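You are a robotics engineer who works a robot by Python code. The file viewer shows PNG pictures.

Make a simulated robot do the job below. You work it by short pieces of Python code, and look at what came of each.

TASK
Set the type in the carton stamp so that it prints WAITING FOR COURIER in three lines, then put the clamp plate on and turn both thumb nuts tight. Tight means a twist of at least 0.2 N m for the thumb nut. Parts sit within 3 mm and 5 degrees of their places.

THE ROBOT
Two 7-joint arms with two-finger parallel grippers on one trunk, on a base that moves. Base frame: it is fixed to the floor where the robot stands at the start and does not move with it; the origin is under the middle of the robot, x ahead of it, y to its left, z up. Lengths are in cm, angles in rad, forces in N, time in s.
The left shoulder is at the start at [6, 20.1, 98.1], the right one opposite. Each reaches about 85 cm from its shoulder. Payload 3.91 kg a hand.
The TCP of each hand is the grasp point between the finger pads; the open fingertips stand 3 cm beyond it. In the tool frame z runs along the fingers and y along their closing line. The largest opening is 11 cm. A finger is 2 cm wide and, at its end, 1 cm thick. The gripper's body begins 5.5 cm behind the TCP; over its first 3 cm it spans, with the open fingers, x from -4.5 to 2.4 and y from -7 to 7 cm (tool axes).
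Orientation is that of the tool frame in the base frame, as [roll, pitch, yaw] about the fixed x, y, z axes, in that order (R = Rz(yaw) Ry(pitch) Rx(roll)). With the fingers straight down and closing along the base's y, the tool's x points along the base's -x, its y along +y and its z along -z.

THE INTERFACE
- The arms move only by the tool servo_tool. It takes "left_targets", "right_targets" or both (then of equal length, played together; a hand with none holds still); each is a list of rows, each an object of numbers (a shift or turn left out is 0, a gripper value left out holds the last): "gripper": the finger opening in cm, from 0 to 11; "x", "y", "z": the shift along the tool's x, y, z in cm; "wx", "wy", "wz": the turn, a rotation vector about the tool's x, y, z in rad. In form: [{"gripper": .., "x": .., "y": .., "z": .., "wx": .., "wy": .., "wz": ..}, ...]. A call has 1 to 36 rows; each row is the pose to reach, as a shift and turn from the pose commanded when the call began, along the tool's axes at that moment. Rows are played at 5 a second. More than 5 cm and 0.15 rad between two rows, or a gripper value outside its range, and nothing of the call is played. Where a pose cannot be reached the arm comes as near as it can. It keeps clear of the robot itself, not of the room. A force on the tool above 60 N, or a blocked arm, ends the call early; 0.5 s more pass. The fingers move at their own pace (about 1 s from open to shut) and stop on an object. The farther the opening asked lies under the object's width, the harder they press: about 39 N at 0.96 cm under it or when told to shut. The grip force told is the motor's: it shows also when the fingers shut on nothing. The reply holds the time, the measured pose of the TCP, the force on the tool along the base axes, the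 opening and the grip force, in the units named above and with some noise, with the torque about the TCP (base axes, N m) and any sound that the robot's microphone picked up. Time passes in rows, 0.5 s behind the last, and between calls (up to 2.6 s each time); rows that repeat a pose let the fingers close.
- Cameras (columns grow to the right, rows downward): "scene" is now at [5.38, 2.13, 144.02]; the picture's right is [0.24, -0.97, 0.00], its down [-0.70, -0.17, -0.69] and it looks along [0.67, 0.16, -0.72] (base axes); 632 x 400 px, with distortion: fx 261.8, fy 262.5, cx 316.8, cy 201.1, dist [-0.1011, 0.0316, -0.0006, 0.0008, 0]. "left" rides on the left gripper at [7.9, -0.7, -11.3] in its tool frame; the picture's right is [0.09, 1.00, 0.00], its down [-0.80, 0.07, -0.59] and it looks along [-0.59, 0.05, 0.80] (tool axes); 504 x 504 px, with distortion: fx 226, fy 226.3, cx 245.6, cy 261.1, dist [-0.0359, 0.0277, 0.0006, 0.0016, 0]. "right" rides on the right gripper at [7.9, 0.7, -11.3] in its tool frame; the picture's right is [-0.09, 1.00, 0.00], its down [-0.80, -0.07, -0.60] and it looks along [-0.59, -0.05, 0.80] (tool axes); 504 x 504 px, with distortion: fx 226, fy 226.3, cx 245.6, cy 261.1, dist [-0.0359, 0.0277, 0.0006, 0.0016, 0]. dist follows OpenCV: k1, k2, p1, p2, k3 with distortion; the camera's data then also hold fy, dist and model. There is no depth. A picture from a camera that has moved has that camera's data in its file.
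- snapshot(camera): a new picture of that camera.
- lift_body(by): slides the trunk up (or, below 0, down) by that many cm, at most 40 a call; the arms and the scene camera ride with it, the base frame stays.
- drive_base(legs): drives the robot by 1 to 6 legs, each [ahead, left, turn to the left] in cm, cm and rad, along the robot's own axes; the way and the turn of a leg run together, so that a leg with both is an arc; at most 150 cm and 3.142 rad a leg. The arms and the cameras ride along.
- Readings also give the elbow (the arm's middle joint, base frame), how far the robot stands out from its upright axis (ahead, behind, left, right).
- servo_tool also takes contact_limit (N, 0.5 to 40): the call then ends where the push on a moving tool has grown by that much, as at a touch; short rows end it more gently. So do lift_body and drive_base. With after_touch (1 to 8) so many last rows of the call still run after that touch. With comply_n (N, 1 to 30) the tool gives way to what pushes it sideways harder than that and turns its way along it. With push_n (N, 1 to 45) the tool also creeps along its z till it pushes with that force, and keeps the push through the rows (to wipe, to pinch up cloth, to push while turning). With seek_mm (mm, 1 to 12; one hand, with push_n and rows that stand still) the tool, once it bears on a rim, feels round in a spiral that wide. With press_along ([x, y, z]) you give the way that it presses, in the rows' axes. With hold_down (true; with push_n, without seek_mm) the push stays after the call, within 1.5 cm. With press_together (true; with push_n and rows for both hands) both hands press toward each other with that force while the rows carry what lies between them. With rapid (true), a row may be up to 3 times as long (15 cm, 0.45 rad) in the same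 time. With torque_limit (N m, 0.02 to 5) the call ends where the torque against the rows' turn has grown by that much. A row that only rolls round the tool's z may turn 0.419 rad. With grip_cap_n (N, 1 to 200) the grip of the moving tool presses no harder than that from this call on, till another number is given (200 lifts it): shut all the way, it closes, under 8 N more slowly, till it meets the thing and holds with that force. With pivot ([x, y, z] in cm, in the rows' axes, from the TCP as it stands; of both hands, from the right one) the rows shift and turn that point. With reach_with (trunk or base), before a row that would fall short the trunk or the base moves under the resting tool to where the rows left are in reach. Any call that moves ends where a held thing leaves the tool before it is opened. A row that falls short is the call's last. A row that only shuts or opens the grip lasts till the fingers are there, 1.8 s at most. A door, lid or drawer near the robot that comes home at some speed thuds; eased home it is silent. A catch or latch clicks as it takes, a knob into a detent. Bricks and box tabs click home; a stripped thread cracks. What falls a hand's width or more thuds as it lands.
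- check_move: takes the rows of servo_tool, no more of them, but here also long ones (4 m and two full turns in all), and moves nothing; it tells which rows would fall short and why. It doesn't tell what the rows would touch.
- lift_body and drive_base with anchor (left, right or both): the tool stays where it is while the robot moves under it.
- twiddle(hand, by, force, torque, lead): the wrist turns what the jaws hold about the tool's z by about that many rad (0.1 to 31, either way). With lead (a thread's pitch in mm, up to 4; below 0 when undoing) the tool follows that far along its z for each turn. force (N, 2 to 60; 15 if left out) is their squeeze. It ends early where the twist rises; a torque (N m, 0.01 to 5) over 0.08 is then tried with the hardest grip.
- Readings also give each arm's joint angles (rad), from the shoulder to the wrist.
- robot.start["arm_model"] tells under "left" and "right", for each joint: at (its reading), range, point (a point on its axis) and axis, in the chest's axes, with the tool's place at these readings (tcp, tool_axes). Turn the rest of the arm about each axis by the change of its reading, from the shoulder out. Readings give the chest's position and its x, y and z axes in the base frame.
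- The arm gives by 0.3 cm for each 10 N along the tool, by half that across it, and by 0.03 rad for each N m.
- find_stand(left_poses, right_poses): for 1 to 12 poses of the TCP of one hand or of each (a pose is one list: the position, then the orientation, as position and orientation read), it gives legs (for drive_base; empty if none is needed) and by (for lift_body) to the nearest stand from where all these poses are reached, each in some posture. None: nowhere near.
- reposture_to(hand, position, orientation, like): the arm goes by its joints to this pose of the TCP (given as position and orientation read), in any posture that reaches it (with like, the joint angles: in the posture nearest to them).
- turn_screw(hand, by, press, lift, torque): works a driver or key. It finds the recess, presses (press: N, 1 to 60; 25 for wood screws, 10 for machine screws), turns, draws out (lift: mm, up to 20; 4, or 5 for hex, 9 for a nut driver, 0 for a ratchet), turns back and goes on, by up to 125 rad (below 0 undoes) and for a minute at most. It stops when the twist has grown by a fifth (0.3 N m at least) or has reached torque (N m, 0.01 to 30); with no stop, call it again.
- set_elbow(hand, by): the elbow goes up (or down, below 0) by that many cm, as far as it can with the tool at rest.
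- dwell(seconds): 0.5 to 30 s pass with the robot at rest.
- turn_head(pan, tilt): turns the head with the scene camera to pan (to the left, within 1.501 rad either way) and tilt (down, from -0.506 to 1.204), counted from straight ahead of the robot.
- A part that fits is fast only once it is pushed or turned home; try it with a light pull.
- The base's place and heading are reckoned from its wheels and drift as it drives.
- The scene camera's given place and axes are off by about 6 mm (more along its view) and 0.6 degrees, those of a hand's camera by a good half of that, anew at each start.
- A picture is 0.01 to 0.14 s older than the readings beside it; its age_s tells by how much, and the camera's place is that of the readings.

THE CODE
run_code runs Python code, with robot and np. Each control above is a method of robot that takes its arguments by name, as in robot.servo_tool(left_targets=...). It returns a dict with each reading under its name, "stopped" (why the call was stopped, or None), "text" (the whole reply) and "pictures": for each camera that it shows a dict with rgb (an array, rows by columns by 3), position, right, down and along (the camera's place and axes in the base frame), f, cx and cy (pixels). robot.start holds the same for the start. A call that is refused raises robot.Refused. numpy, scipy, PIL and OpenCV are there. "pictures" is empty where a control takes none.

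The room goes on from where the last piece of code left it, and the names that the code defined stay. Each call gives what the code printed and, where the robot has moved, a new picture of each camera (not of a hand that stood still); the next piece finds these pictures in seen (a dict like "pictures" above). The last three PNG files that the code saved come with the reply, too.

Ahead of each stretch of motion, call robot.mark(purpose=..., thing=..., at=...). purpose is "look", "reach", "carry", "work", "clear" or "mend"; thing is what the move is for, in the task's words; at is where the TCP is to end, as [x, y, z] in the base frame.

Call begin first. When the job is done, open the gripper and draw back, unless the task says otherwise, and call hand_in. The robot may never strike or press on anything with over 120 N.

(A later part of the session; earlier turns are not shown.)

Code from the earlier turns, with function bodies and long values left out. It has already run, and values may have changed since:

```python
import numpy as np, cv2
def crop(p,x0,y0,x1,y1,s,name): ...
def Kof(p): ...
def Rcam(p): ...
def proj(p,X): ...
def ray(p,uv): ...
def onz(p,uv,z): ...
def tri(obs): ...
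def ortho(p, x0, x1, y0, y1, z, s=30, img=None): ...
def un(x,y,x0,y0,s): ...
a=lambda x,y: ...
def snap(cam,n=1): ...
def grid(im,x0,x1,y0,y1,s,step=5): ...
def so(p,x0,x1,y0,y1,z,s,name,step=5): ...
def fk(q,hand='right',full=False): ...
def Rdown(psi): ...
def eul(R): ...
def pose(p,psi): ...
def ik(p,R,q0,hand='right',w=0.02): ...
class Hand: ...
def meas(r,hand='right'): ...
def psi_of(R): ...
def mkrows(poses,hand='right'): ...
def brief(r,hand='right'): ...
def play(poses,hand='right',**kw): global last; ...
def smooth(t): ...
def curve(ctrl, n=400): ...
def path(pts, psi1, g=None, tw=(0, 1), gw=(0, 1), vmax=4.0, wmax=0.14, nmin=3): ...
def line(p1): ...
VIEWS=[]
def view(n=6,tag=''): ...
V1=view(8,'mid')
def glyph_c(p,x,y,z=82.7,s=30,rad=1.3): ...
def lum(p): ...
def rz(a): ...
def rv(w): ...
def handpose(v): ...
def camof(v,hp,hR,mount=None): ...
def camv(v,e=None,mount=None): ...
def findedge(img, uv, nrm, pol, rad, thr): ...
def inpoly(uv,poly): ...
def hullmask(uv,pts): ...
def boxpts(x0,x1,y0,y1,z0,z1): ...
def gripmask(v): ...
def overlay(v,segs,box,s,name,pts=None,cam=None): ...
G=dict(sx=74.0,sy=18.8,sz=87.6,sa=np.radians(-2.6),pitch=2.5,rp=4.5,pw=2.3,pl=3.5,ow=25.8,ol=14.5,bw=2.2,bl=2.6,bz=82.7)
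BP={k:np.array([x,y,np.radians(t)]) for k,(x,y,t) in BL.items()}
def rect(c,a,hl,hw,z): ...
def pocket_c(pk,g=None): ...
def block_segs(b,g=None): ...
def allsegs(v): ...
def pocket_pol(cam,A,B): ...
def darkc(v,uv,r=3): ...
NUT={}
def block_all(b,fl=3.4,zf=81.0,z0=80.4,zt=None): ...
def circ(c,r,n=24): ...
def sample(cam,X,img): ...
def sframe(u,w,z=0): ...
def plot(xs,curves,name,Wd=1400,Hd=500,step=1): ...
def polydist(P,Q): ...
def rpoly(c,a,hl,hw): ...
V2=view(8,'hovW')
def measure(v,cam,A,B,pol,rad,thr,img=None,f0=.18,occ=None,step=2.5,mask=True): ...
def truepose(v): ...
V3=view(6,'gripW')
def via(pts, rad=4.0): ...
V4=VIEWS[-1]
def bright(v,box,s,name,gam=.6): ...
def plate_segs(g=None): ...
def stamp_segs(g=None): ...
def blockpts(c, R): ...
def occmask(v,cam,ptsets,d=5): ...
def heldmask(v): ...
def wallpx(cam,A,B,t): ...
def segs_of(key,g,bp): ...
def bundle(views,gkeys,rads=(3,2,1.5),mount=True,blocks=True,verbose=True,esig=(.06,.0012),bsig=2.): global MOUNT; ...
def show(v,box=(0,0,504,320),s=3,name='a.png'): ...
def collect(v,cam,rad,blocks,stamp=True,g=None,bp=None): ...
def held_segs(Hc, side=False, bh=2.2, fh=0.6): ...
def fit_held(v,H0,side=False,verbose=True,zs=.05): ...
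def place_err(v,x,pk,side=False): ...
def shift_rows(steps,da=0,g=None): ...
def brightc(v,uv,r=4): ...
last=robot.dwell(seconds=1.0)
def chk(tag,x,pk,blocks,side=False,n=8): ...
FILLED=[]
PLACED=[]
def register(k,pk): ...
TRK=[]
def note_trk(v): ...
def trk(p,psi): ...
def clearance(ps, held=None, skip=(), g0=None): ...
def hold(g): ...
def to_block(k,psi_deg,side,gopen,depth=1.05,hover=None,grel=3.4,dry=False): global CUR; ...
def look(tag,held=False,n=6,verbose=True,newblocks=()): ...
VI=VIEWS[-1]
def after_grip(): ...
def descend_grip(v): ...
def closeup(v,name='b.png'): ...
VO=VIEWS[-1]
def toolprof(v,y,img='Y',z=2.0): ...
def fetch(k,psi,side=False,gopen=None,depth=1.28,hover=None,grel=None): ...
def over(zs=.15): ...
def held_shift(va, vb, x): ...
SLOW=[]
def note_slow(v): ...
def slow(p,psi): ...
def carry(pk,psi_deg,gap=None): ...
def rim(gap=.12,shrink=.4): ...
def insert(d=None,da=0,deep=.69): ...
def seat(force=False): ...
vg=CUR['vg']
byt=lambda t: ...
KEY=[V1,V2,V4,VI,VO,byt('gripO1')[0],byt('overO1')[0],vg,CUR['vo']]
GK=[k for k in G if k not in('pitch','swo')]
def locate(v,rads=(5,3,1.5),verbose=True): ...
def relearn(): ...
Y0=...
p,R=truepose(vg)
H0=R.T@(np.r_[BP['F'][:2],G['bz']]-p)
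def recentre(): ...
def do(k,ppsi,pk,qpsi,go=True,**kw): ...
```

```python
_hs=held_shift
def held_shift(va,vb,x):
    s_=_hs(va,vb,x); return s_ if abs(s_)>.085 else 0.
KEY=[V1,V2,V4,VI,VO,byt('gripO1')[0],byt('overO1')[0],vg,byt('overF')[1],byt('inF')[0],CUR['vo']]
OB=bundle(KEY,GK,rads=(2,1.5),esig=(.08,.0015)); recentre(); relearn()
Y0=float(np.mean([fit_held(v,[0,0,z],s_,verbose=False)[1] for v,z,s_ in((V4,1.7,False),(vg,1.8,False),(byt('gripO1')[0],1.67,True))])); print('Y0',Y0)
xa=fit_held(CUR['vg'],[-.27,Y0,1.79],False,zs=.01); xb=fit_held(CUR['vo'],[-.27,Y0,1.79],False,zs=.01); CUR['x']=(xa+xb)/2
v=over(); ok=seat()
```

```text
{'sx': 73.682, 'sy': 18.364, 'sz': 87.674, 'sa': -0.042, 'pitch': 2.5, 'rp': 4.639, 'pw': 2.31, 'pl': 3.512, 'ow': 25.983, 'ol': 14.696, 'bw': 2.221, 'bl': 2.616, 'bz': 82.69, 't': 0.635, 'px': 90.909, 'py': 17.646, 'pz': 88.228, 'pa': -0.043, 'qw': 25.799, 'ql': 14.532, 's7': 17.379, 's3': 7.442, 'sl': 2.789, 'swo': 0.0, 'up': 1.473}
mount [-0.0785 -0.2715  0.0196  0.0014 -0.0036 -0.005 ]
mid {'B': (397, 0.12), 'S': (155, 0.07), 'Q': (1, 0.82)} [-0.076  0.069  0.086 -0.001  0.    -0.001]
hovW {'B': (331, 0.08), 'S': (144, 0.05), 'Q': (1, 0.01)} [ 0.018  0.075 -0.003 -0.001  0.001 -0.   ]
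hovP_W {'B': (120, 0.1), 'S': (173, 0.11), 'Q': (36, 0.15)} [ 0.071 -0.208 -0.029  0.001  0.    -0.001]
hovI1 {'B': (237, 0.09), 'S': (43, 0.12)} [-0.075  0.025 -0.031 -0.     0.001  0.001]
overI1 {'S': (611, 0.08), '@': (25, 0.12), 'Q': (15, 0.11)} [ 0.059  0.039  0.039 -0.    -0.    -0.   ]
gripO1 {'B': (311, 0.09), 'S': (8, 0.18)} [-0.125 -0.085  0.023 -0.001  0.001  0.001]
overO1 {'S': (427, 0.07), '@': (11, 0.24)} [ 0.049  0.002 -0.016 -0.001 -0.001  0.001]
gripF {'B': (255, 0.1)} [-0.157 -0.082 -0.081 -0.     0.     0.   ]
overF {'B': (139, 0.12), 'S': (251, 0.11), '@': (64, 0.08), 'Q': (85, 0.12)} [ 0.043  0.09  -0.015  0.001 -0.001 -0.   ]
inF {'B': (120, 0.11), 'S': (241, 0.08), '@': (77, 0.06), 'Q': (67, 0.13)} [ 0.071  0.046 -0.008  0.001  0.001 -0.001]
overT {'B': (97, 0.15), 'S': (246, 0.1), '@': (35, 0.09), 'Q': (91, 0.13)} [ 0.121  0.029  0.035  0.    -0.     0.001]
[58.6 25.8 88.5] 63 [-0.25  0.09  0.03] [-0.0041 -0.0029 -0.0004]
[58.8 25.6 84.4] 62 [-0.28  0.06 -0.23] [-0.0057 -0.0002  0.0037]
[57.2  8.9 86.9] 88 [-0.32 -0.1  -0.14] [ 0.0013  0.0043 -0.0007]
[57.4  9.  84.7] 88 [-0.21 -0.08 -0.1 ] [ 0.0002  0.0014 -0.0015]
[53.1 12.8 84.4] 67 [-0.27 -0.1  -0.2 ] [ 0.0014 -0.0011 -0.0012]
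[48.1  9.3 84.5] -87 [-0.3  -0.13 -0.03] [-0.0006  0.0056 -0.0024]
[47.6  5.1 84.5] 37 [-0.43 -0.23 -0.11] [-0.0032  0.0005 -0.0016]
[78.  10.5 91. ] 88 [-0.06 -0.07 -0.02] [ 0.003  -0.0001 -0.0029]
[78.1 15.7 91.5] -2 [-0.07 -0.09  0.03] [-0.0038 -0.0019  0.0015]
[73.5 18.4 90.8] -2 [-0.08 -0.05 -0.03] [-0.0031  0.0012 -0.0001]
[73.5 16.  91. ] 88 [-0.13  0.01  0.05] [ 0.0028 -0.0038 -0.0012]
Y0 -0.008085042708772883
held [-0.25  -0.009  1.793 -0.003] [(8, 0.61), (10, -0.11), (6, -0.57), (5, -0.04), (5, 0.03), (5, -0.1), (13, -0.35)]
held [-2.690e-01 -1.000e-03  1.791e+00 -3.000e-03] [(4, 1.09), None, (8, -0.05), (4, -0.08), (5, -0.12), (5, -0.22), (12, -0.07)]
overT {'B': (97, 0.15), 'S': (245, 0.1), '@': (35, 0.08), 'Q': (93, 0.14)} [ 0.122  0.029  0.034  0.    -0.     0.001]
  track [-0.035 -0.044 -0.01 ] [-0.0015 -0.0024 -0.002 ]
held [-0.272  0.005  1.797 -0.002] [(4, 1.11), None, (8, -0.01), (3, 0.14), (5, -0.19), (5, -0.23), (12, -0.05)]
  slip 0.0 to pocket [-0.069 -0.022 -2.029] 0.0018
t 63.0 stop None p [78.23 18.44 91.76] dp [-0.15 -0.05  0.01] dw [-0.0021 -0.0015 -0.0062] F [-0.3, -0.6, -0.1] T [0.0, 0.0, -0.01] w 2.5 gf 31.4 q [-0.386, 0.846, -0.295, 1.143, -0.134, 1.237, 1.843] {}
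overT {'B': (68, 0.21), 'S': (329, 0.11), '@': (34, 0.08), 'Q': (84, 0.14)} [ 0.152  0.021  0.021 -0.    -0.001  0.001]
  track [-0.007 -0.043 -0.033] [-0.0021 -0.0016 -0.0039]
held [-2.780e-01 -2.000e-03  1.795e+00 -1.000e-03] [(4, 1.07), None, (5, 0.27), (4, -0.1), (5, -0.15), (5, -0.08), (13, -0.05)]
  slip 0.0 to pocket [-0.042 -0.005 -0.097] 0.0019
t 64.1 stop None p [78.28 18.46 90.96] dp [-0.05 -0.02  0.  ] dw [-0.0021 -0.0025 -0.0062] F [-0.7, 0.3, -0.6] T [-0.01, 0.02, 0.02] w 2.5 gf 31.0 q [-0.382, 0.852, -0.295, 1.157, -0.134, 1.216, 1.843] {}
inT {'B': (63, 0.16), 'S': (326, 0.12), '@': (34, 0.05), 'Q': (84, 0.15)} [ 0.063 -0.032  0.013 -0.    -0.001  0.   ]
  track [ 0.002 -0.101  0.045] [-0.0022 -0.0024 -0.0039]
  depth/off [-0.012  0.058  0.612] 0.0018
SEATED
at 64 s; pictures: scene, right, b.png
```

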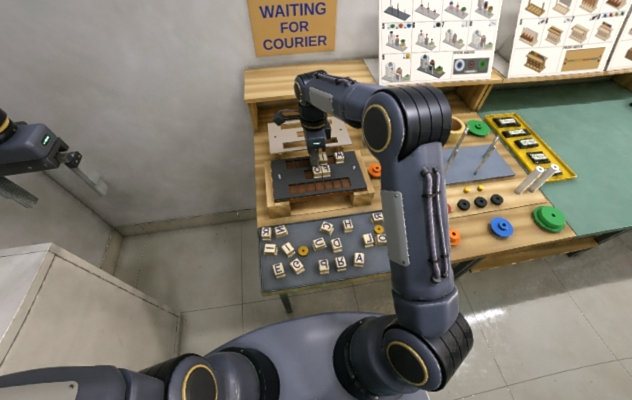

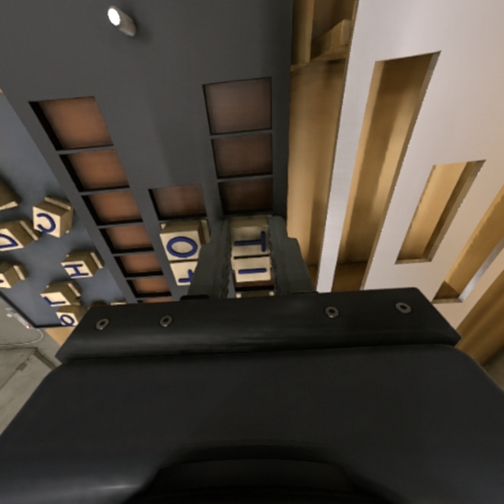

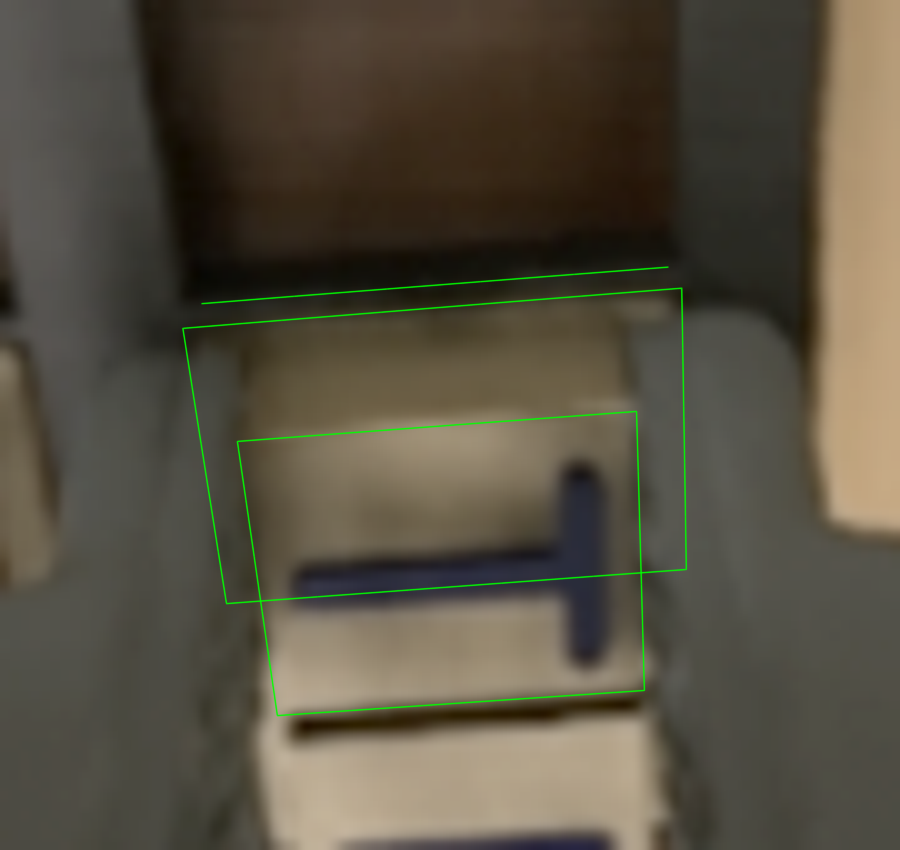

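```python
note_slow(VIEWS[-1])
ok=do('G',-64,(1,3),88,depth=1.28)
```

```text
G rows 13 gaps {'stamp': 0.28, 'G': 0.32, '@O1': 0.27, '@T': 0.09} every row is in reach
t 68.2 stop None p [49.5  28.72 84.52] dp [-0.35 -0.02  0.01] dw [ 0.0029 -0.0014 -0.0013] F [0.6, -1.1, -0.4] T [0.01, 0.03, -0.01] w 2.51 gf 31.3 q [-0.843, 0.56, -0.182, 2.166, -0.284, 0.661, 2.037] {}
gripG {'B': (157, 0.12)} [-0.095  0.148 -0.003  0.    -0.001 -0.002]
  track [-0.428  0.107 -0.031] [ 0.0028 -0.002  -0.0041]
  by map [-0.203  0.049  1.793]
held [-0.212 -0.017  1.796 -0.004] [(9, 0.55), (10, -0.03), (8, -0.19), (8, 0.1), (5, 0.18), (4, 0.02), (11, -0.39)]
carry rows 25 gaps {'stamp': 0.33} every row is in reach
t 73.8 stop None p [78.55 25.3  92.03] dp [-0.14 -0.19 -0.02] dw [-0.0029  0.0037  0.0001] F [-0.3, -0.2, -0.2] T [0.01, 0.03, 0.01] w 2.51 gf 31.2 q [-0.213, 0.941, 0.279, 1.031, -0.56, 1.375, -0.969] {}
overG {'B': (74, 0.14), 'S': (333, 0.11), '@': (202, 0.24), 'Q': (86, 0.14)} [ 0.012  0.121  0.006  0.    -0.001 -0.002]
  track [-0.059  0.026 -0.035] [-0.0024  0.0019 -0.0012]
held [-0.221 -0.004  1.809 -0.   ] [(5, 0.9), (10, -0.13), (6, -0.32), (4, -0.28), (5, -0.21), (5, -0.07), (13, -0.15)]
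  slip 0.0 to pocket [-0.019 -0.052 -0.398] -0.0002
t 74.4 stop None p [78.5  25.46 91.71] dp [-0.18 -0.   -0.07] dw [-0.0029  0.0037  0.0002] F [0.2, 0.1, -0.8] T [-0.03, 0.0, 0.01] w 2.51 gf 31.2 q [-0.211, 0.944, 0.278, 1.037, -0.562, 1.367, -0.967] {}
overG {'B': (73, 0.19), 'S': (329, 0.11), '@': (201, 0.23), 'Q': (82, 0.08)} [ 0.126  0.077  0.009  0.    -0.002 -0.   ]
  track [-0.069  0.092 -0.07 ] [-0.0029  0.0023  0.0016]
held [-0.221 -0.004  1.808 -0.   ] [(5, 0.79), (10, -0.15), (6, -0.24), (4, -0.18), (5, -0.16), (5, -0.11), (13, -0.17)]
  slip 0.0 to pocket [ 0.002 -0.089 -0.084] -0.0028
OFF at the rim
at 74 s; pictures: scene, right, c.png, a.png, b.png
```

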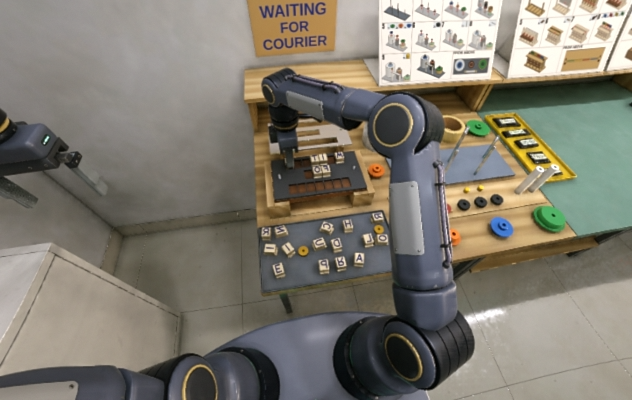

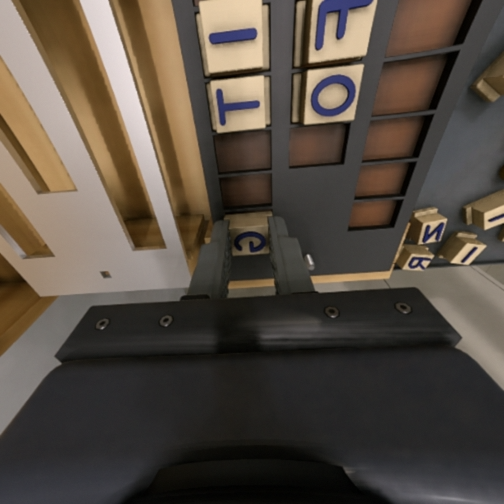

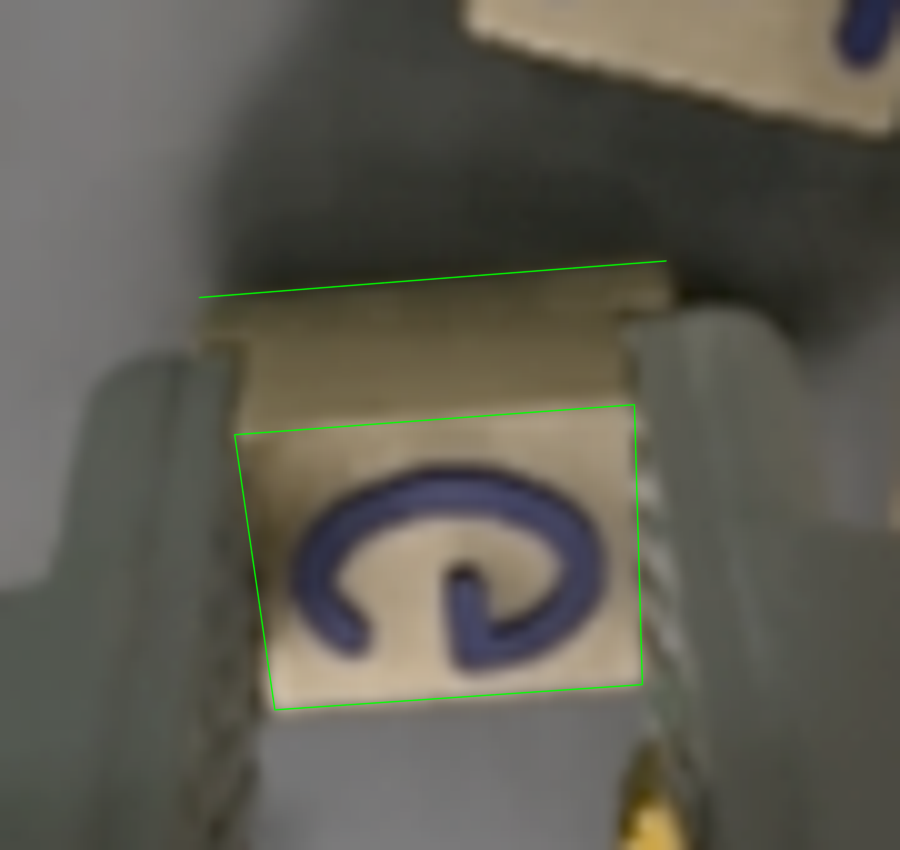

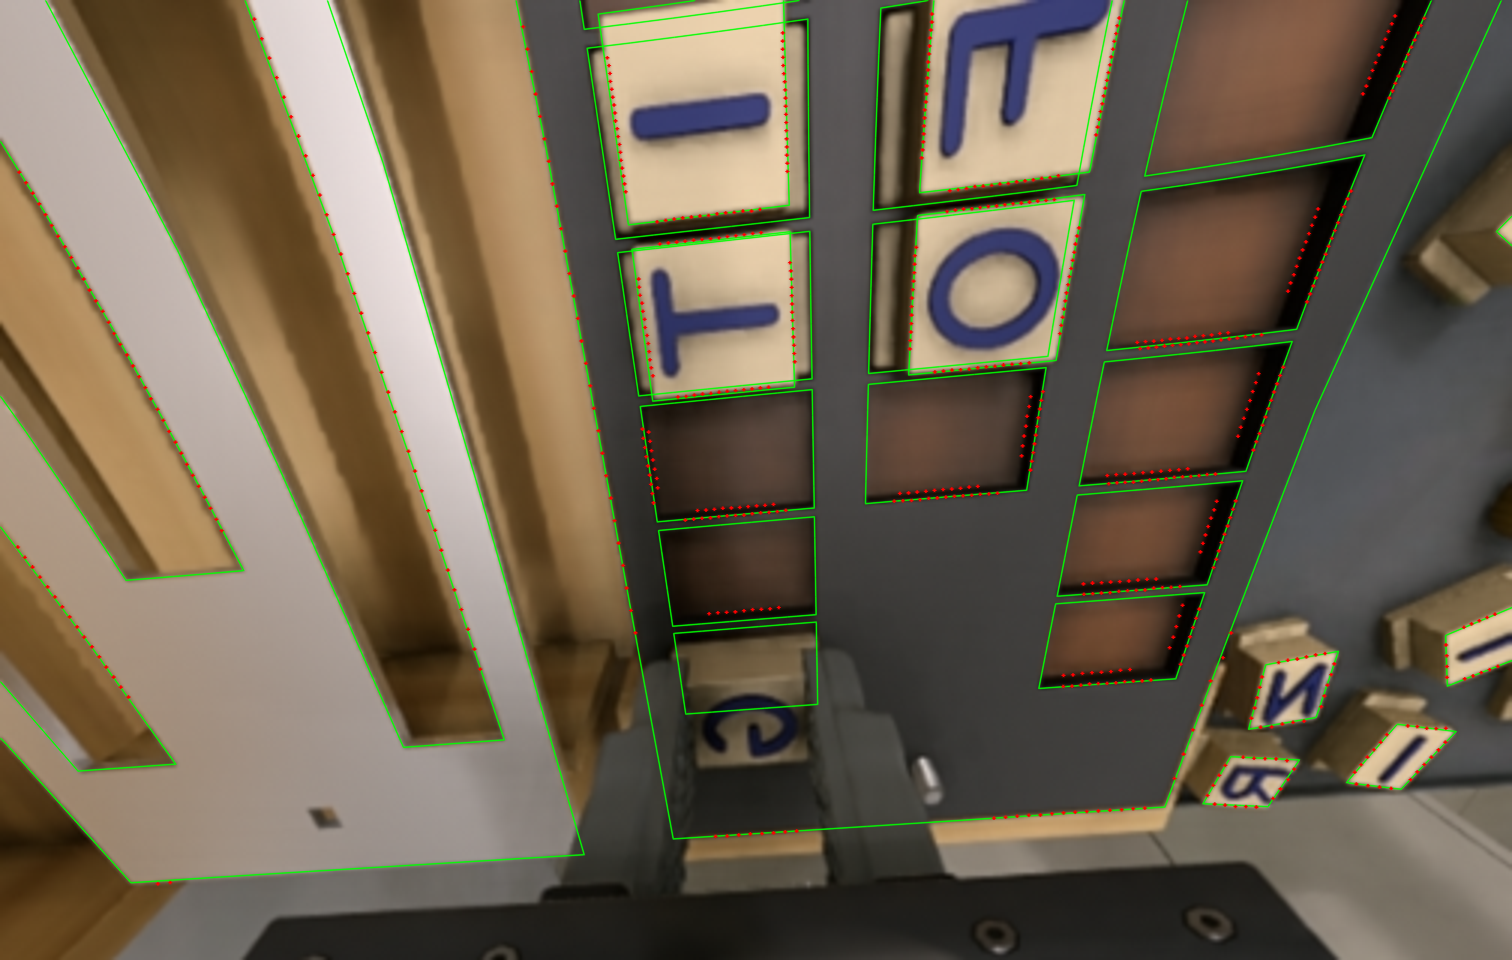

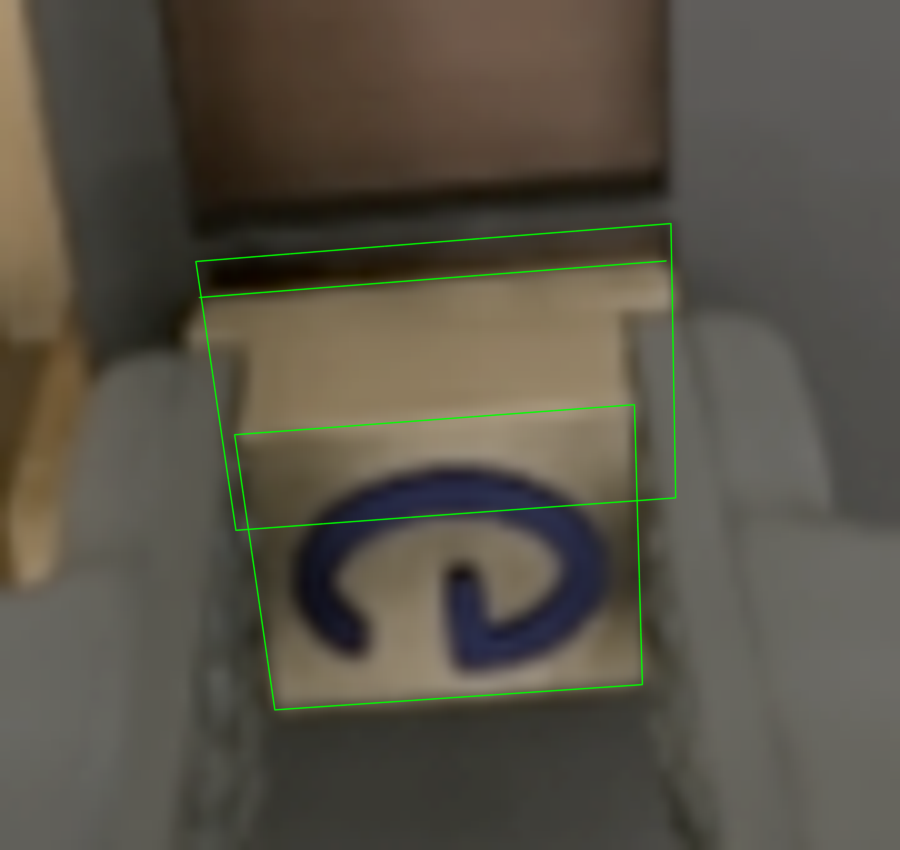

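```python
ok=seat(force=True)
```

```text
t 75.7 stop None p [78.48 25.26 90.93] dp [-0.2  -0.11 -0.07] dw [-0.0029  0.0037  0.0002] F [0.3, -0.4, -1.1] T [0.0, -0.01, -0.02] w 2.51 gf 31.0 q [-0.206, 0.949, 0.276, 1.047, -0.562, 1.349, -0.965] {}
inG {'B': (70, 0.17), 'S': (347, 0.14), '@': (211, 0.25), 'Q': (76, 0.11)} [ 0.156  0.202  0.061  0.001 -0.002  0.   ]
  track [-0.051  0.074  0.019] [-0.0022  0.0017  0.0017]
  depth/off [-0.021  0.016  0.6  ] -0.0028
SEATED
at 76 s; pictures: scene, right, b.png
```

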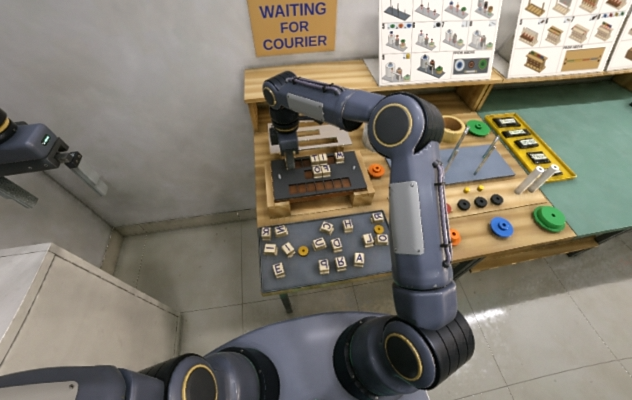

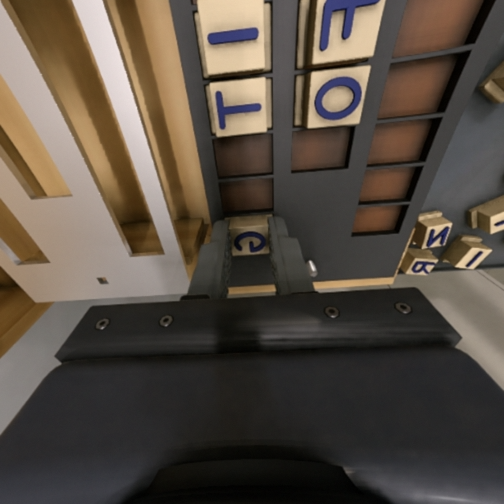

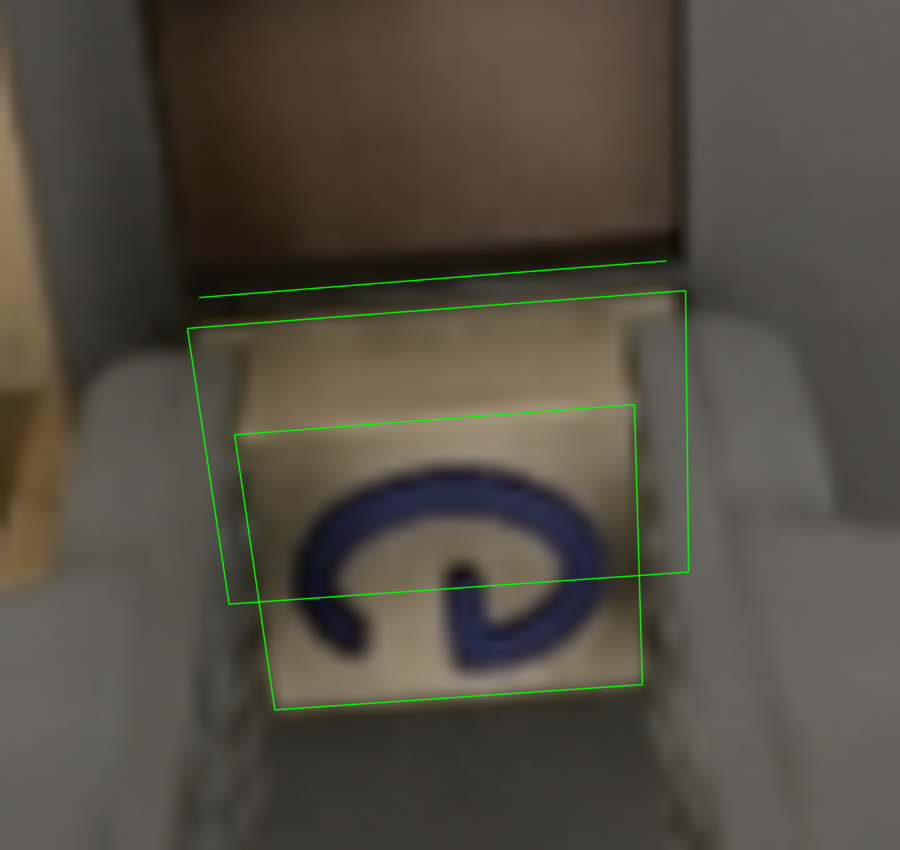

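```python
note_slow(VIEWS[-1]); insert.__defaults__=(None,0,.74)
def upd_placed(v):
    ob=collect(v,camv(v),1.5,v['blocks']); ks=[k for k in PLACED if k in v['blocks'] and len({o[1] for o in ob if o[0]==k and len(o[2])>4})>=3]
    if ks: bundle([v],[],rads=(2,1.5),mount=False,blocks=ks,verbose=False,esig=(.12,.0015),bsig=.05)
    print('  placed',{k:np.round(BP[k]-np.r_[pocket_c(FILLED[PLACED.index(k)])[:2],G['sa']],2).tolist() for k in ks})
upd_placed(VIEWS[-1])
for k,X in (('n1',NUT['n1']),('n2',NUT['n2'])):
    ob=[]
    for v in (V1,V2,V3,VI,vg,byt('gripO1')[0],byt('gripI1')[0]):
        c=camv(v); u=proj(c,X)[0]
        if (u>10).all() and u[0]<495 and u[1]<300 and v['gm'][int(u[1]),int(u[0])]==0: ob.append((c,darkc(v,u,5 if v is not V1 else 3.5)))
    NUT[k],e=tri(ob); print(k,NUT[k],e)
print(G['bz'])
ps=to_block('O2',75,True,2.9,.9,1.1,3.4)
robot.mark(purpose='reach',thing='type O',at=[float(x) for x in CUR['tgt']])
r=play(ps); v=look('hovO2'); note_trk(v); bundle([v],[],rads=(1.5,),mount=False,blocks=['O2'],verbose=True,esig=(.1,.0015)); show(v)
```

```text
placed {'@I1': [0.03, -0.04, 0.01], '@O1': [-0.03, -0.03, -0.0], '@F': [-0.03, -0.01, 0.0], '@T': [0.0, -0.03, 0.0]}
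n1 [53.47529045 26.35332183 81.4643784 ] [array([-0.,  0.]), array([ 0.1, -0.1]), array([-0.1,  0. ])]
n2 [55.49886934  4.64811189 81.53372845] [array([-0.1, -0. ]), array([ 0.2, -0.2]), array([-0.,  0.]), array([0.2, 0.5]), array([-0.1, -0.1])]
82.69047810598161
O2 rows 14 gaps {'stamp': 0.33, '@G': 0.23} every row is in reach
t 79.3 stop None p [52.41  5.34 86.97] dp [0.05 0.12 0.05] dw [-0.001   0.004   0.0039] F [-0.2, -0.6, -0.1] T [0.01, -0.01, -0.03] w 2.89 gf 0.0 q [0.187, 0.155, 0.134, 2.238, -0.527, 0.805, -0.986] {}
hovO2 {'B': (80, 0.1), 'S': (11, 0.1)} [-0.192 -0.014 -0.079 -0.    -0.     0.001]
  track [-0.205  0.069 -0.032] [-0.001   0.0031  0.0042]
hovO2 {'B': (80, 0.1), 'S': (11, 0.1)} [-0.194 -0.016 -0.076 -0.    -0.     0.001]
at 79 s; pictures: scene, right, a.png
```

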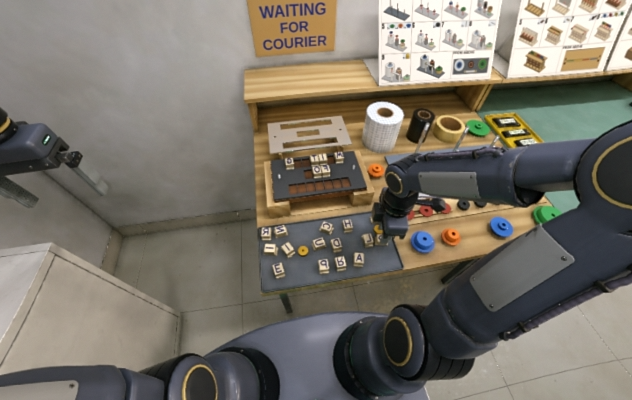

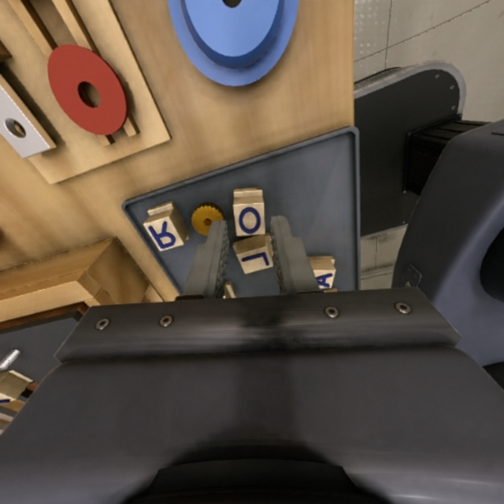

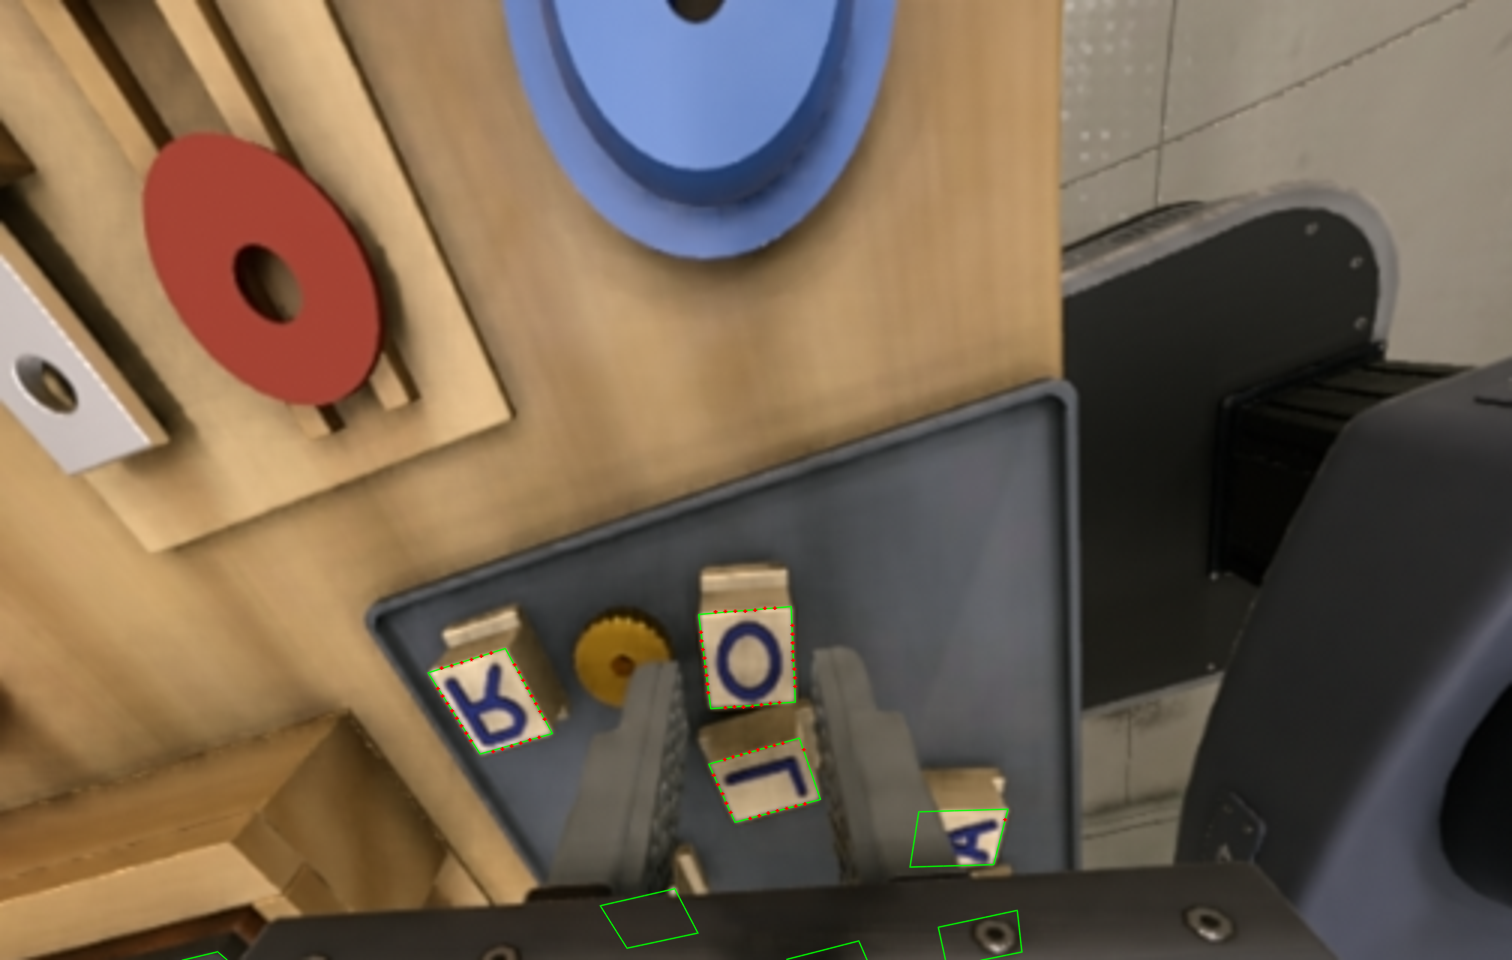

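```python
CUR['depth']=.95
v=descend_grip(v); closeup(v,'c.png'); w=last['right_grip_width']
assert 2.0<w<2.3 and abs(last['right_force'][2])<3
v=carry((-1,-2),-2,gap=.6); show(v); closeup(v)
```

```text
t 81.2 stop None p [52.11  5.21 84.87] dp [-0.14  0.16  0.1 ] dw [-0.001   0.004  -0.0002] F [-0.2, 1.1, 1.8] T [0.05, -0.02, 0.02] w 2.12 gf 30.3 q [0.199, 0.208, 0.112, 2.262, -0.576, 0.73, -0.958] {}
gripO2 {'B': (37, 0.09), 'S': (4, 0.2)} [-0.13  -0.076 -0.054 -0.    -0.     0.   ]
  track [-0.237  0.025  0.045] [-0.0008  0.0038  0.0005]
  by map [-0.053 -0.034  2.124]
held [-0.05  -0.008  2.13   0.003] [(8, 0.5), (8, 0.09), (10, -0.24), (9, -0.3), (5, 0.11), (5, 0.21), (8, -0.37)]
carry rows 16 gaps {'n2': 0.46} every row is in reach
t 84.7 stop None p [68.78 13.36 92.53] dp [-0.08 -0.26 -0.03] dw [-0.0015  0.0011 -0.0013] F [0.3, -0.8, -0.1] T [-0.02, -0.03, 0.02] w 2.12 gf 30.3 q [-0.087, 0.524, 0.134, 1.597, -0.456, 1.141, 0.468] {}
overO2 {'B': (133, 0.15), 'S': (261, 0.07), '@': (6, 0.07)} [ 0.017  0.05   0.035 -0.001 -0.001  0.   ]
  track [-0.099 -0.116 -0.037] [-0.002  -0.0002 -0.0013]
held [-6.500e-02  6.000e-03  2.136e+00 -1.000e-03] [(2, 1.22), (5, -0.15), (10, -0.09), (5, -0.66), (2, 0.01), (5, -0.02), (8, -0.09)]
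  slip 0.0 to pocket [ 0.031  0.08  -0.566] 0.001
at 85 s; pictures: scene, right, c.png, a.png, b.png
```

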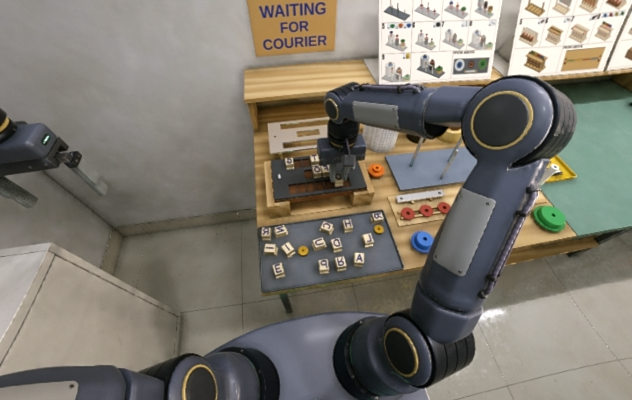

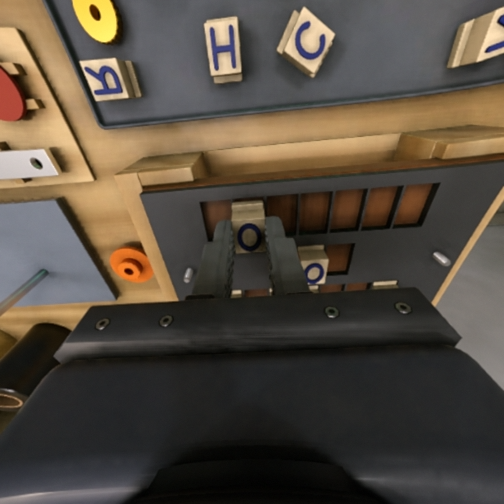

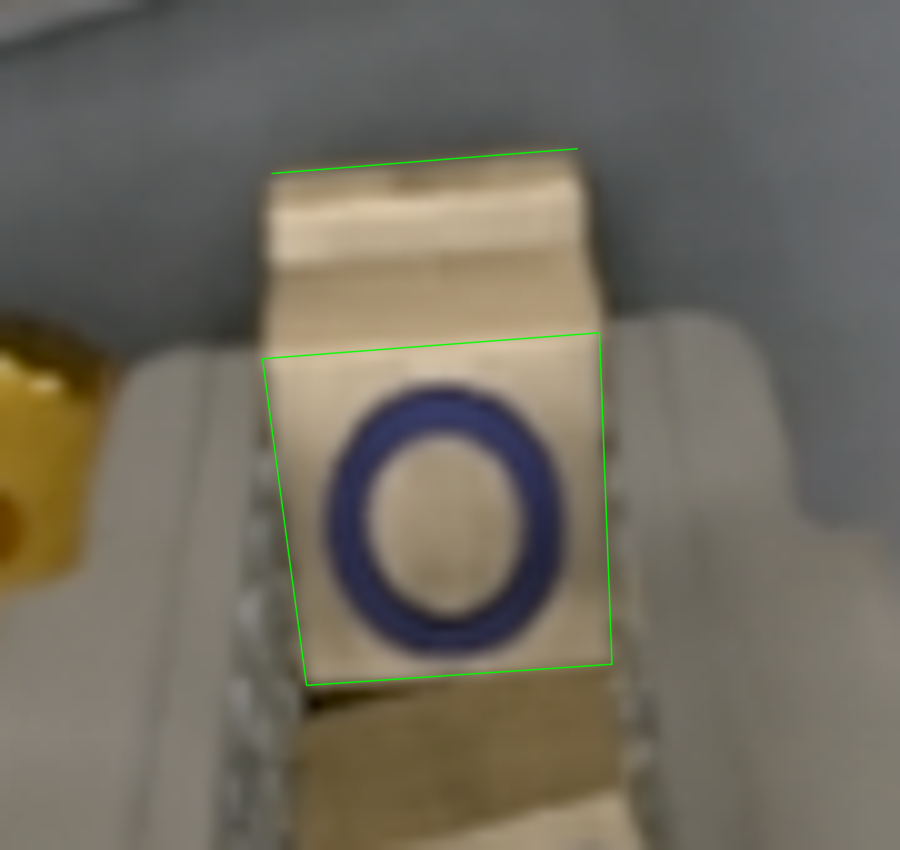

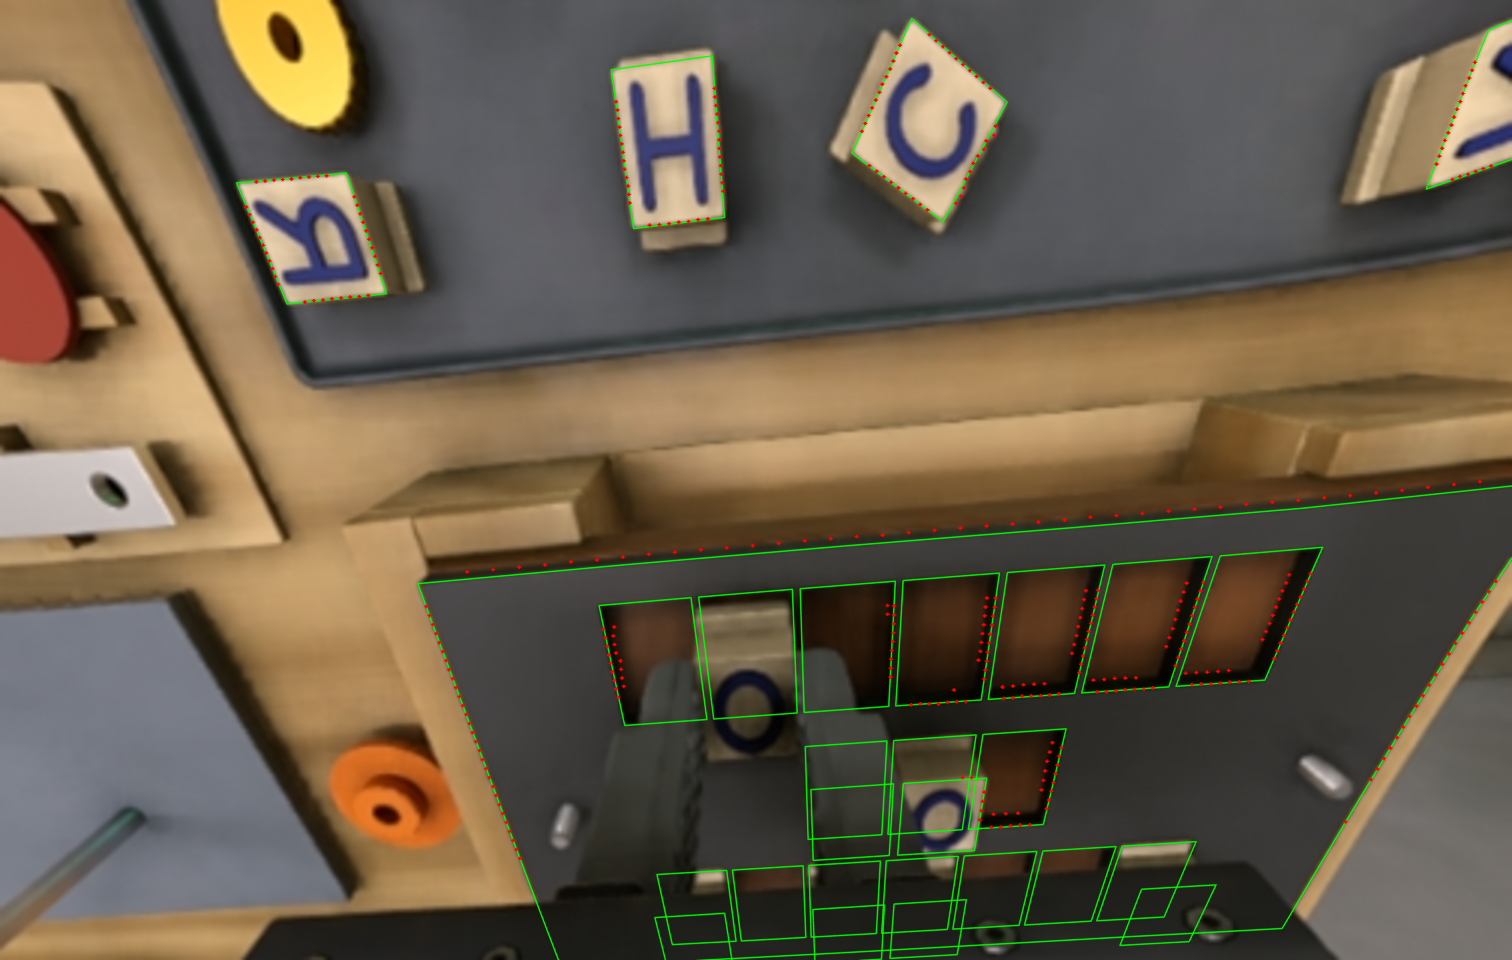

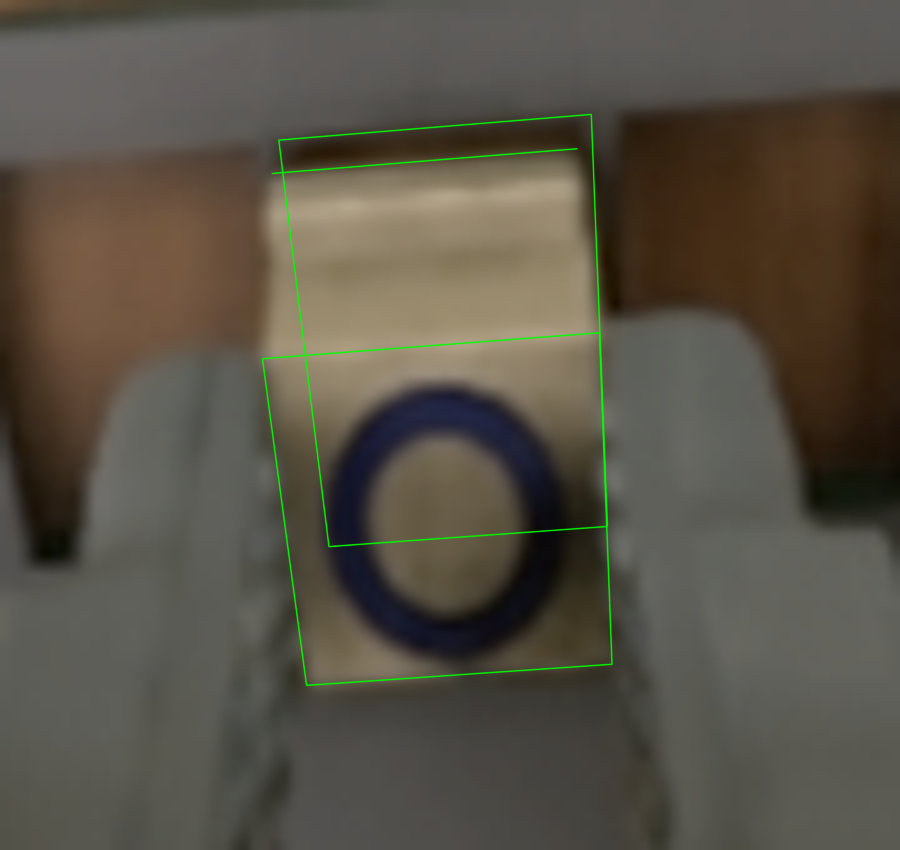

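```python
def seat(force=False):
    d=CUR['d']
    if not force and not(np.abs(d[:2]).max()<.06 and d[2]>-.7 and abs(CUR['da'])<.01): v=rim()
    d=CUR['d']
    if np.abs(d[:2]).max()>.1 and not force: print('OFF at the rim'); return False
    assert abs(last['right_force'][2])<3
    v=insert(da=CUR['da'] if abs(CUR['da'])>.007 else 0); closeup(v)
    ok=CUR['d2'][2]>.57 and last['right_force'][2]<9
    print('SEATED' if ok else 'NOT SEATED')
    if ok: note_slow(v); upd_placed(v); register(CUR['k'],CUR['pk'])
    return ok
ok=seat()
if ok: ok=do('C',-35,(-1,-3),-92,depth=1.28)
```

```text
t 85.4 stop None p [68.77 13.61 92.13] dp [-0.1  -0.06  0.02] dw [-0.0015  0.0021 -0.0003] F [-0.1, 0.7, 0.1] T [-0.03, 0.01, -0.01] w 2.12 gf 30.2 q [-0.087, 0.531, 0.133, 1.602, -0.457, 1.129, 0.471] {}
overO2 {'B': (142, 0.15), 'S': (258, 0.07), '@': (5, 0.09)} [ 0.043  0.009  0.002 -0.001 -0.002 -0.001]
  track [-0.096 -0.056 -0.017] [-0.0021 -0.0002 -0.002 ]
held [-0.084  0.007  2.142 -0.003] [(5, 1.5), (7, -0.13), (10, -0.08), (4, -0.76), (5, -0.3), (5, -0.37), (8, -0.17)]
  slip 0.0 to pocket [ 0.009 -0.031 -0.14 ] 0.0007
t 86.4 stop None p [68.76 13.53 91.26] dp [-0.12 -0.11  0.03] dw [ 0.0007  0.003  -0.0003] F [-0.7, 1.5, 1.6] T [0.05, 0.03, 0.04] w 2.12 gf 31.1 q [-0.082, 0.543, 0.129, 1.609, -0.461, 1.11, 0.471] {}
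inO2 {'B': (128, 0.15), 'S': (246, 0.07), '@': (5, 0.11)} [ 0.034  0.002  0.016 -0.001 -0.001  0.   ]
  track [-0.064 -0.06   0.068] [-0.0011  0.0019 -0.0004]
  depth/off [-0.023 -0.     0.656] -0.0009
SEATED
  placed {}
C rows 10 gaps {'stamp': 0.56, 'C': 0.36, '@O2': 0.29} every row is in reach
t 89.7 stop None p [59.   18.64 84.43] dp [-0.02 -0.2  -0.06] dw [-0.0016  0.0023  0.0006] F [-0.5, 0.5, -0.1] T [-0.01, 0.0, 0.03] w 2.47 gf 31.2 q [-0.295, 0.518, 0.003, 2.019, -0.492, 0.775, 1.288] {}
gripC {'B': (355, 0.18), 'S': (5, 0.17)} [-0.095 -0.011  0.001 -0.001  0.001 -0.002]
  track [-0.158 -0.129 -0.136] [-0.0028  0.0027 -0.0016]
  by map [0.181 0.018 1.668]
held [ 0.175 -0.017  1.675  0.002] [(2, 0.58), (8, -0.26), (8, -0.03), (4, -0.17), (3, 0.45), (4, 0.16), (11, -0.27)]
carry rows 13 gaps {'@O2': 0.44} every row is in reach
t 92.6 stop None p [68.81 10.86 93.53] dp [ 0.02 -0.09 -0.01] dw [0.0011 0.0026 0.0018] F [-0.1, 0.4, 0.6] T [0.0, 0.0, 0.02] w 2.47 gf 30.9 q [-0.271, 0.49, -0.19, 1.587, -0.284, 1.126, 1.843] {}
overC {'B': (169, 0.12), 'S': (213, 0.17), '@': (243, 0.14), 'Q': (30, 0.23)} [-0.065 -0.059 -0.047 -0.     0.001 -0.001]
  track [-0.111 -0.188 -0.012] [0.0017 0.004  0.0008]
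held [ 0.159 -0.013  1.681  0.004] [(7, 1.37), (1, -0.15), (4, -0.37), (8, -0.17), (5, 0.04), (5, 0.12), (9, -0.2)]
  slip 0.0 to pocket [ 0.084  0.124 -2.03 ] -0.0028
t 94.0 stop None p [68.67 10.97 91.54] dp [-0.17 -0.05 -0.09] dw [0.0011 0.0026 0.0046] F [-0.6, -0.5, -0.5] T [0.01, 0.01, 0.0] w 2.47 gf 31.5 q [-0.262, 0.518, -0.195, 1.613, -0.286, 1.07, 1.845] {}
overC {'B': (151, 0.12), 'S': (203, 0.23), '@': (274, 0.14), 'Q': (12, 0.29)} [ 0.07  -0.057  0.01   0.    -0.    -0.001]
  track [-0.126 -0.127 -0.093] [0.0014 0.0038 0.0038]
held [ 2.110e-01 -9.000e-03  1.679e+00  1.000e-03] [(10, 0.16), (6, 0.13), (5, -0.23), (8, -0.28), (2, -0.31), (3, 0.12), (3, -0.54)]
  slip 0.0 to pocket [ 0.042 -0.007 -0.039] -0.0031
t 95.5 stop stopped in row 4 (right hand): the force on the tool changed by as much as was asked; the commanded pose now lies on the row's line, as far along as the tool got p [68.87 10.88 91.28] dp [0. 0. 0.] dw [0. 0. 0.] F [0.1, -0.9, -0.2] T [-0.01, 0.0, 0.0] w 2.47 gf 31.4 q [-0.237, 0.518, -0.166, 1.614, -0.304, 1.065, 1.861] {}
inC {'B': (146, 0.18), 'S': (197, 0.24), '@': (278, 0.16), 'Q': (10, 0.38)} [-0.034  0.031  0.018 -0.001 -0.001  0.001]
  track [-0.111 -0.125 -0.021] [ 0.0013 -0.0014  0.0026]
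  depth/off [-0.035 -0.002  0.149] -0.0019
NOT SEATED
at 95 s; pictures: scene, right, c.png, a.png, b.png
```

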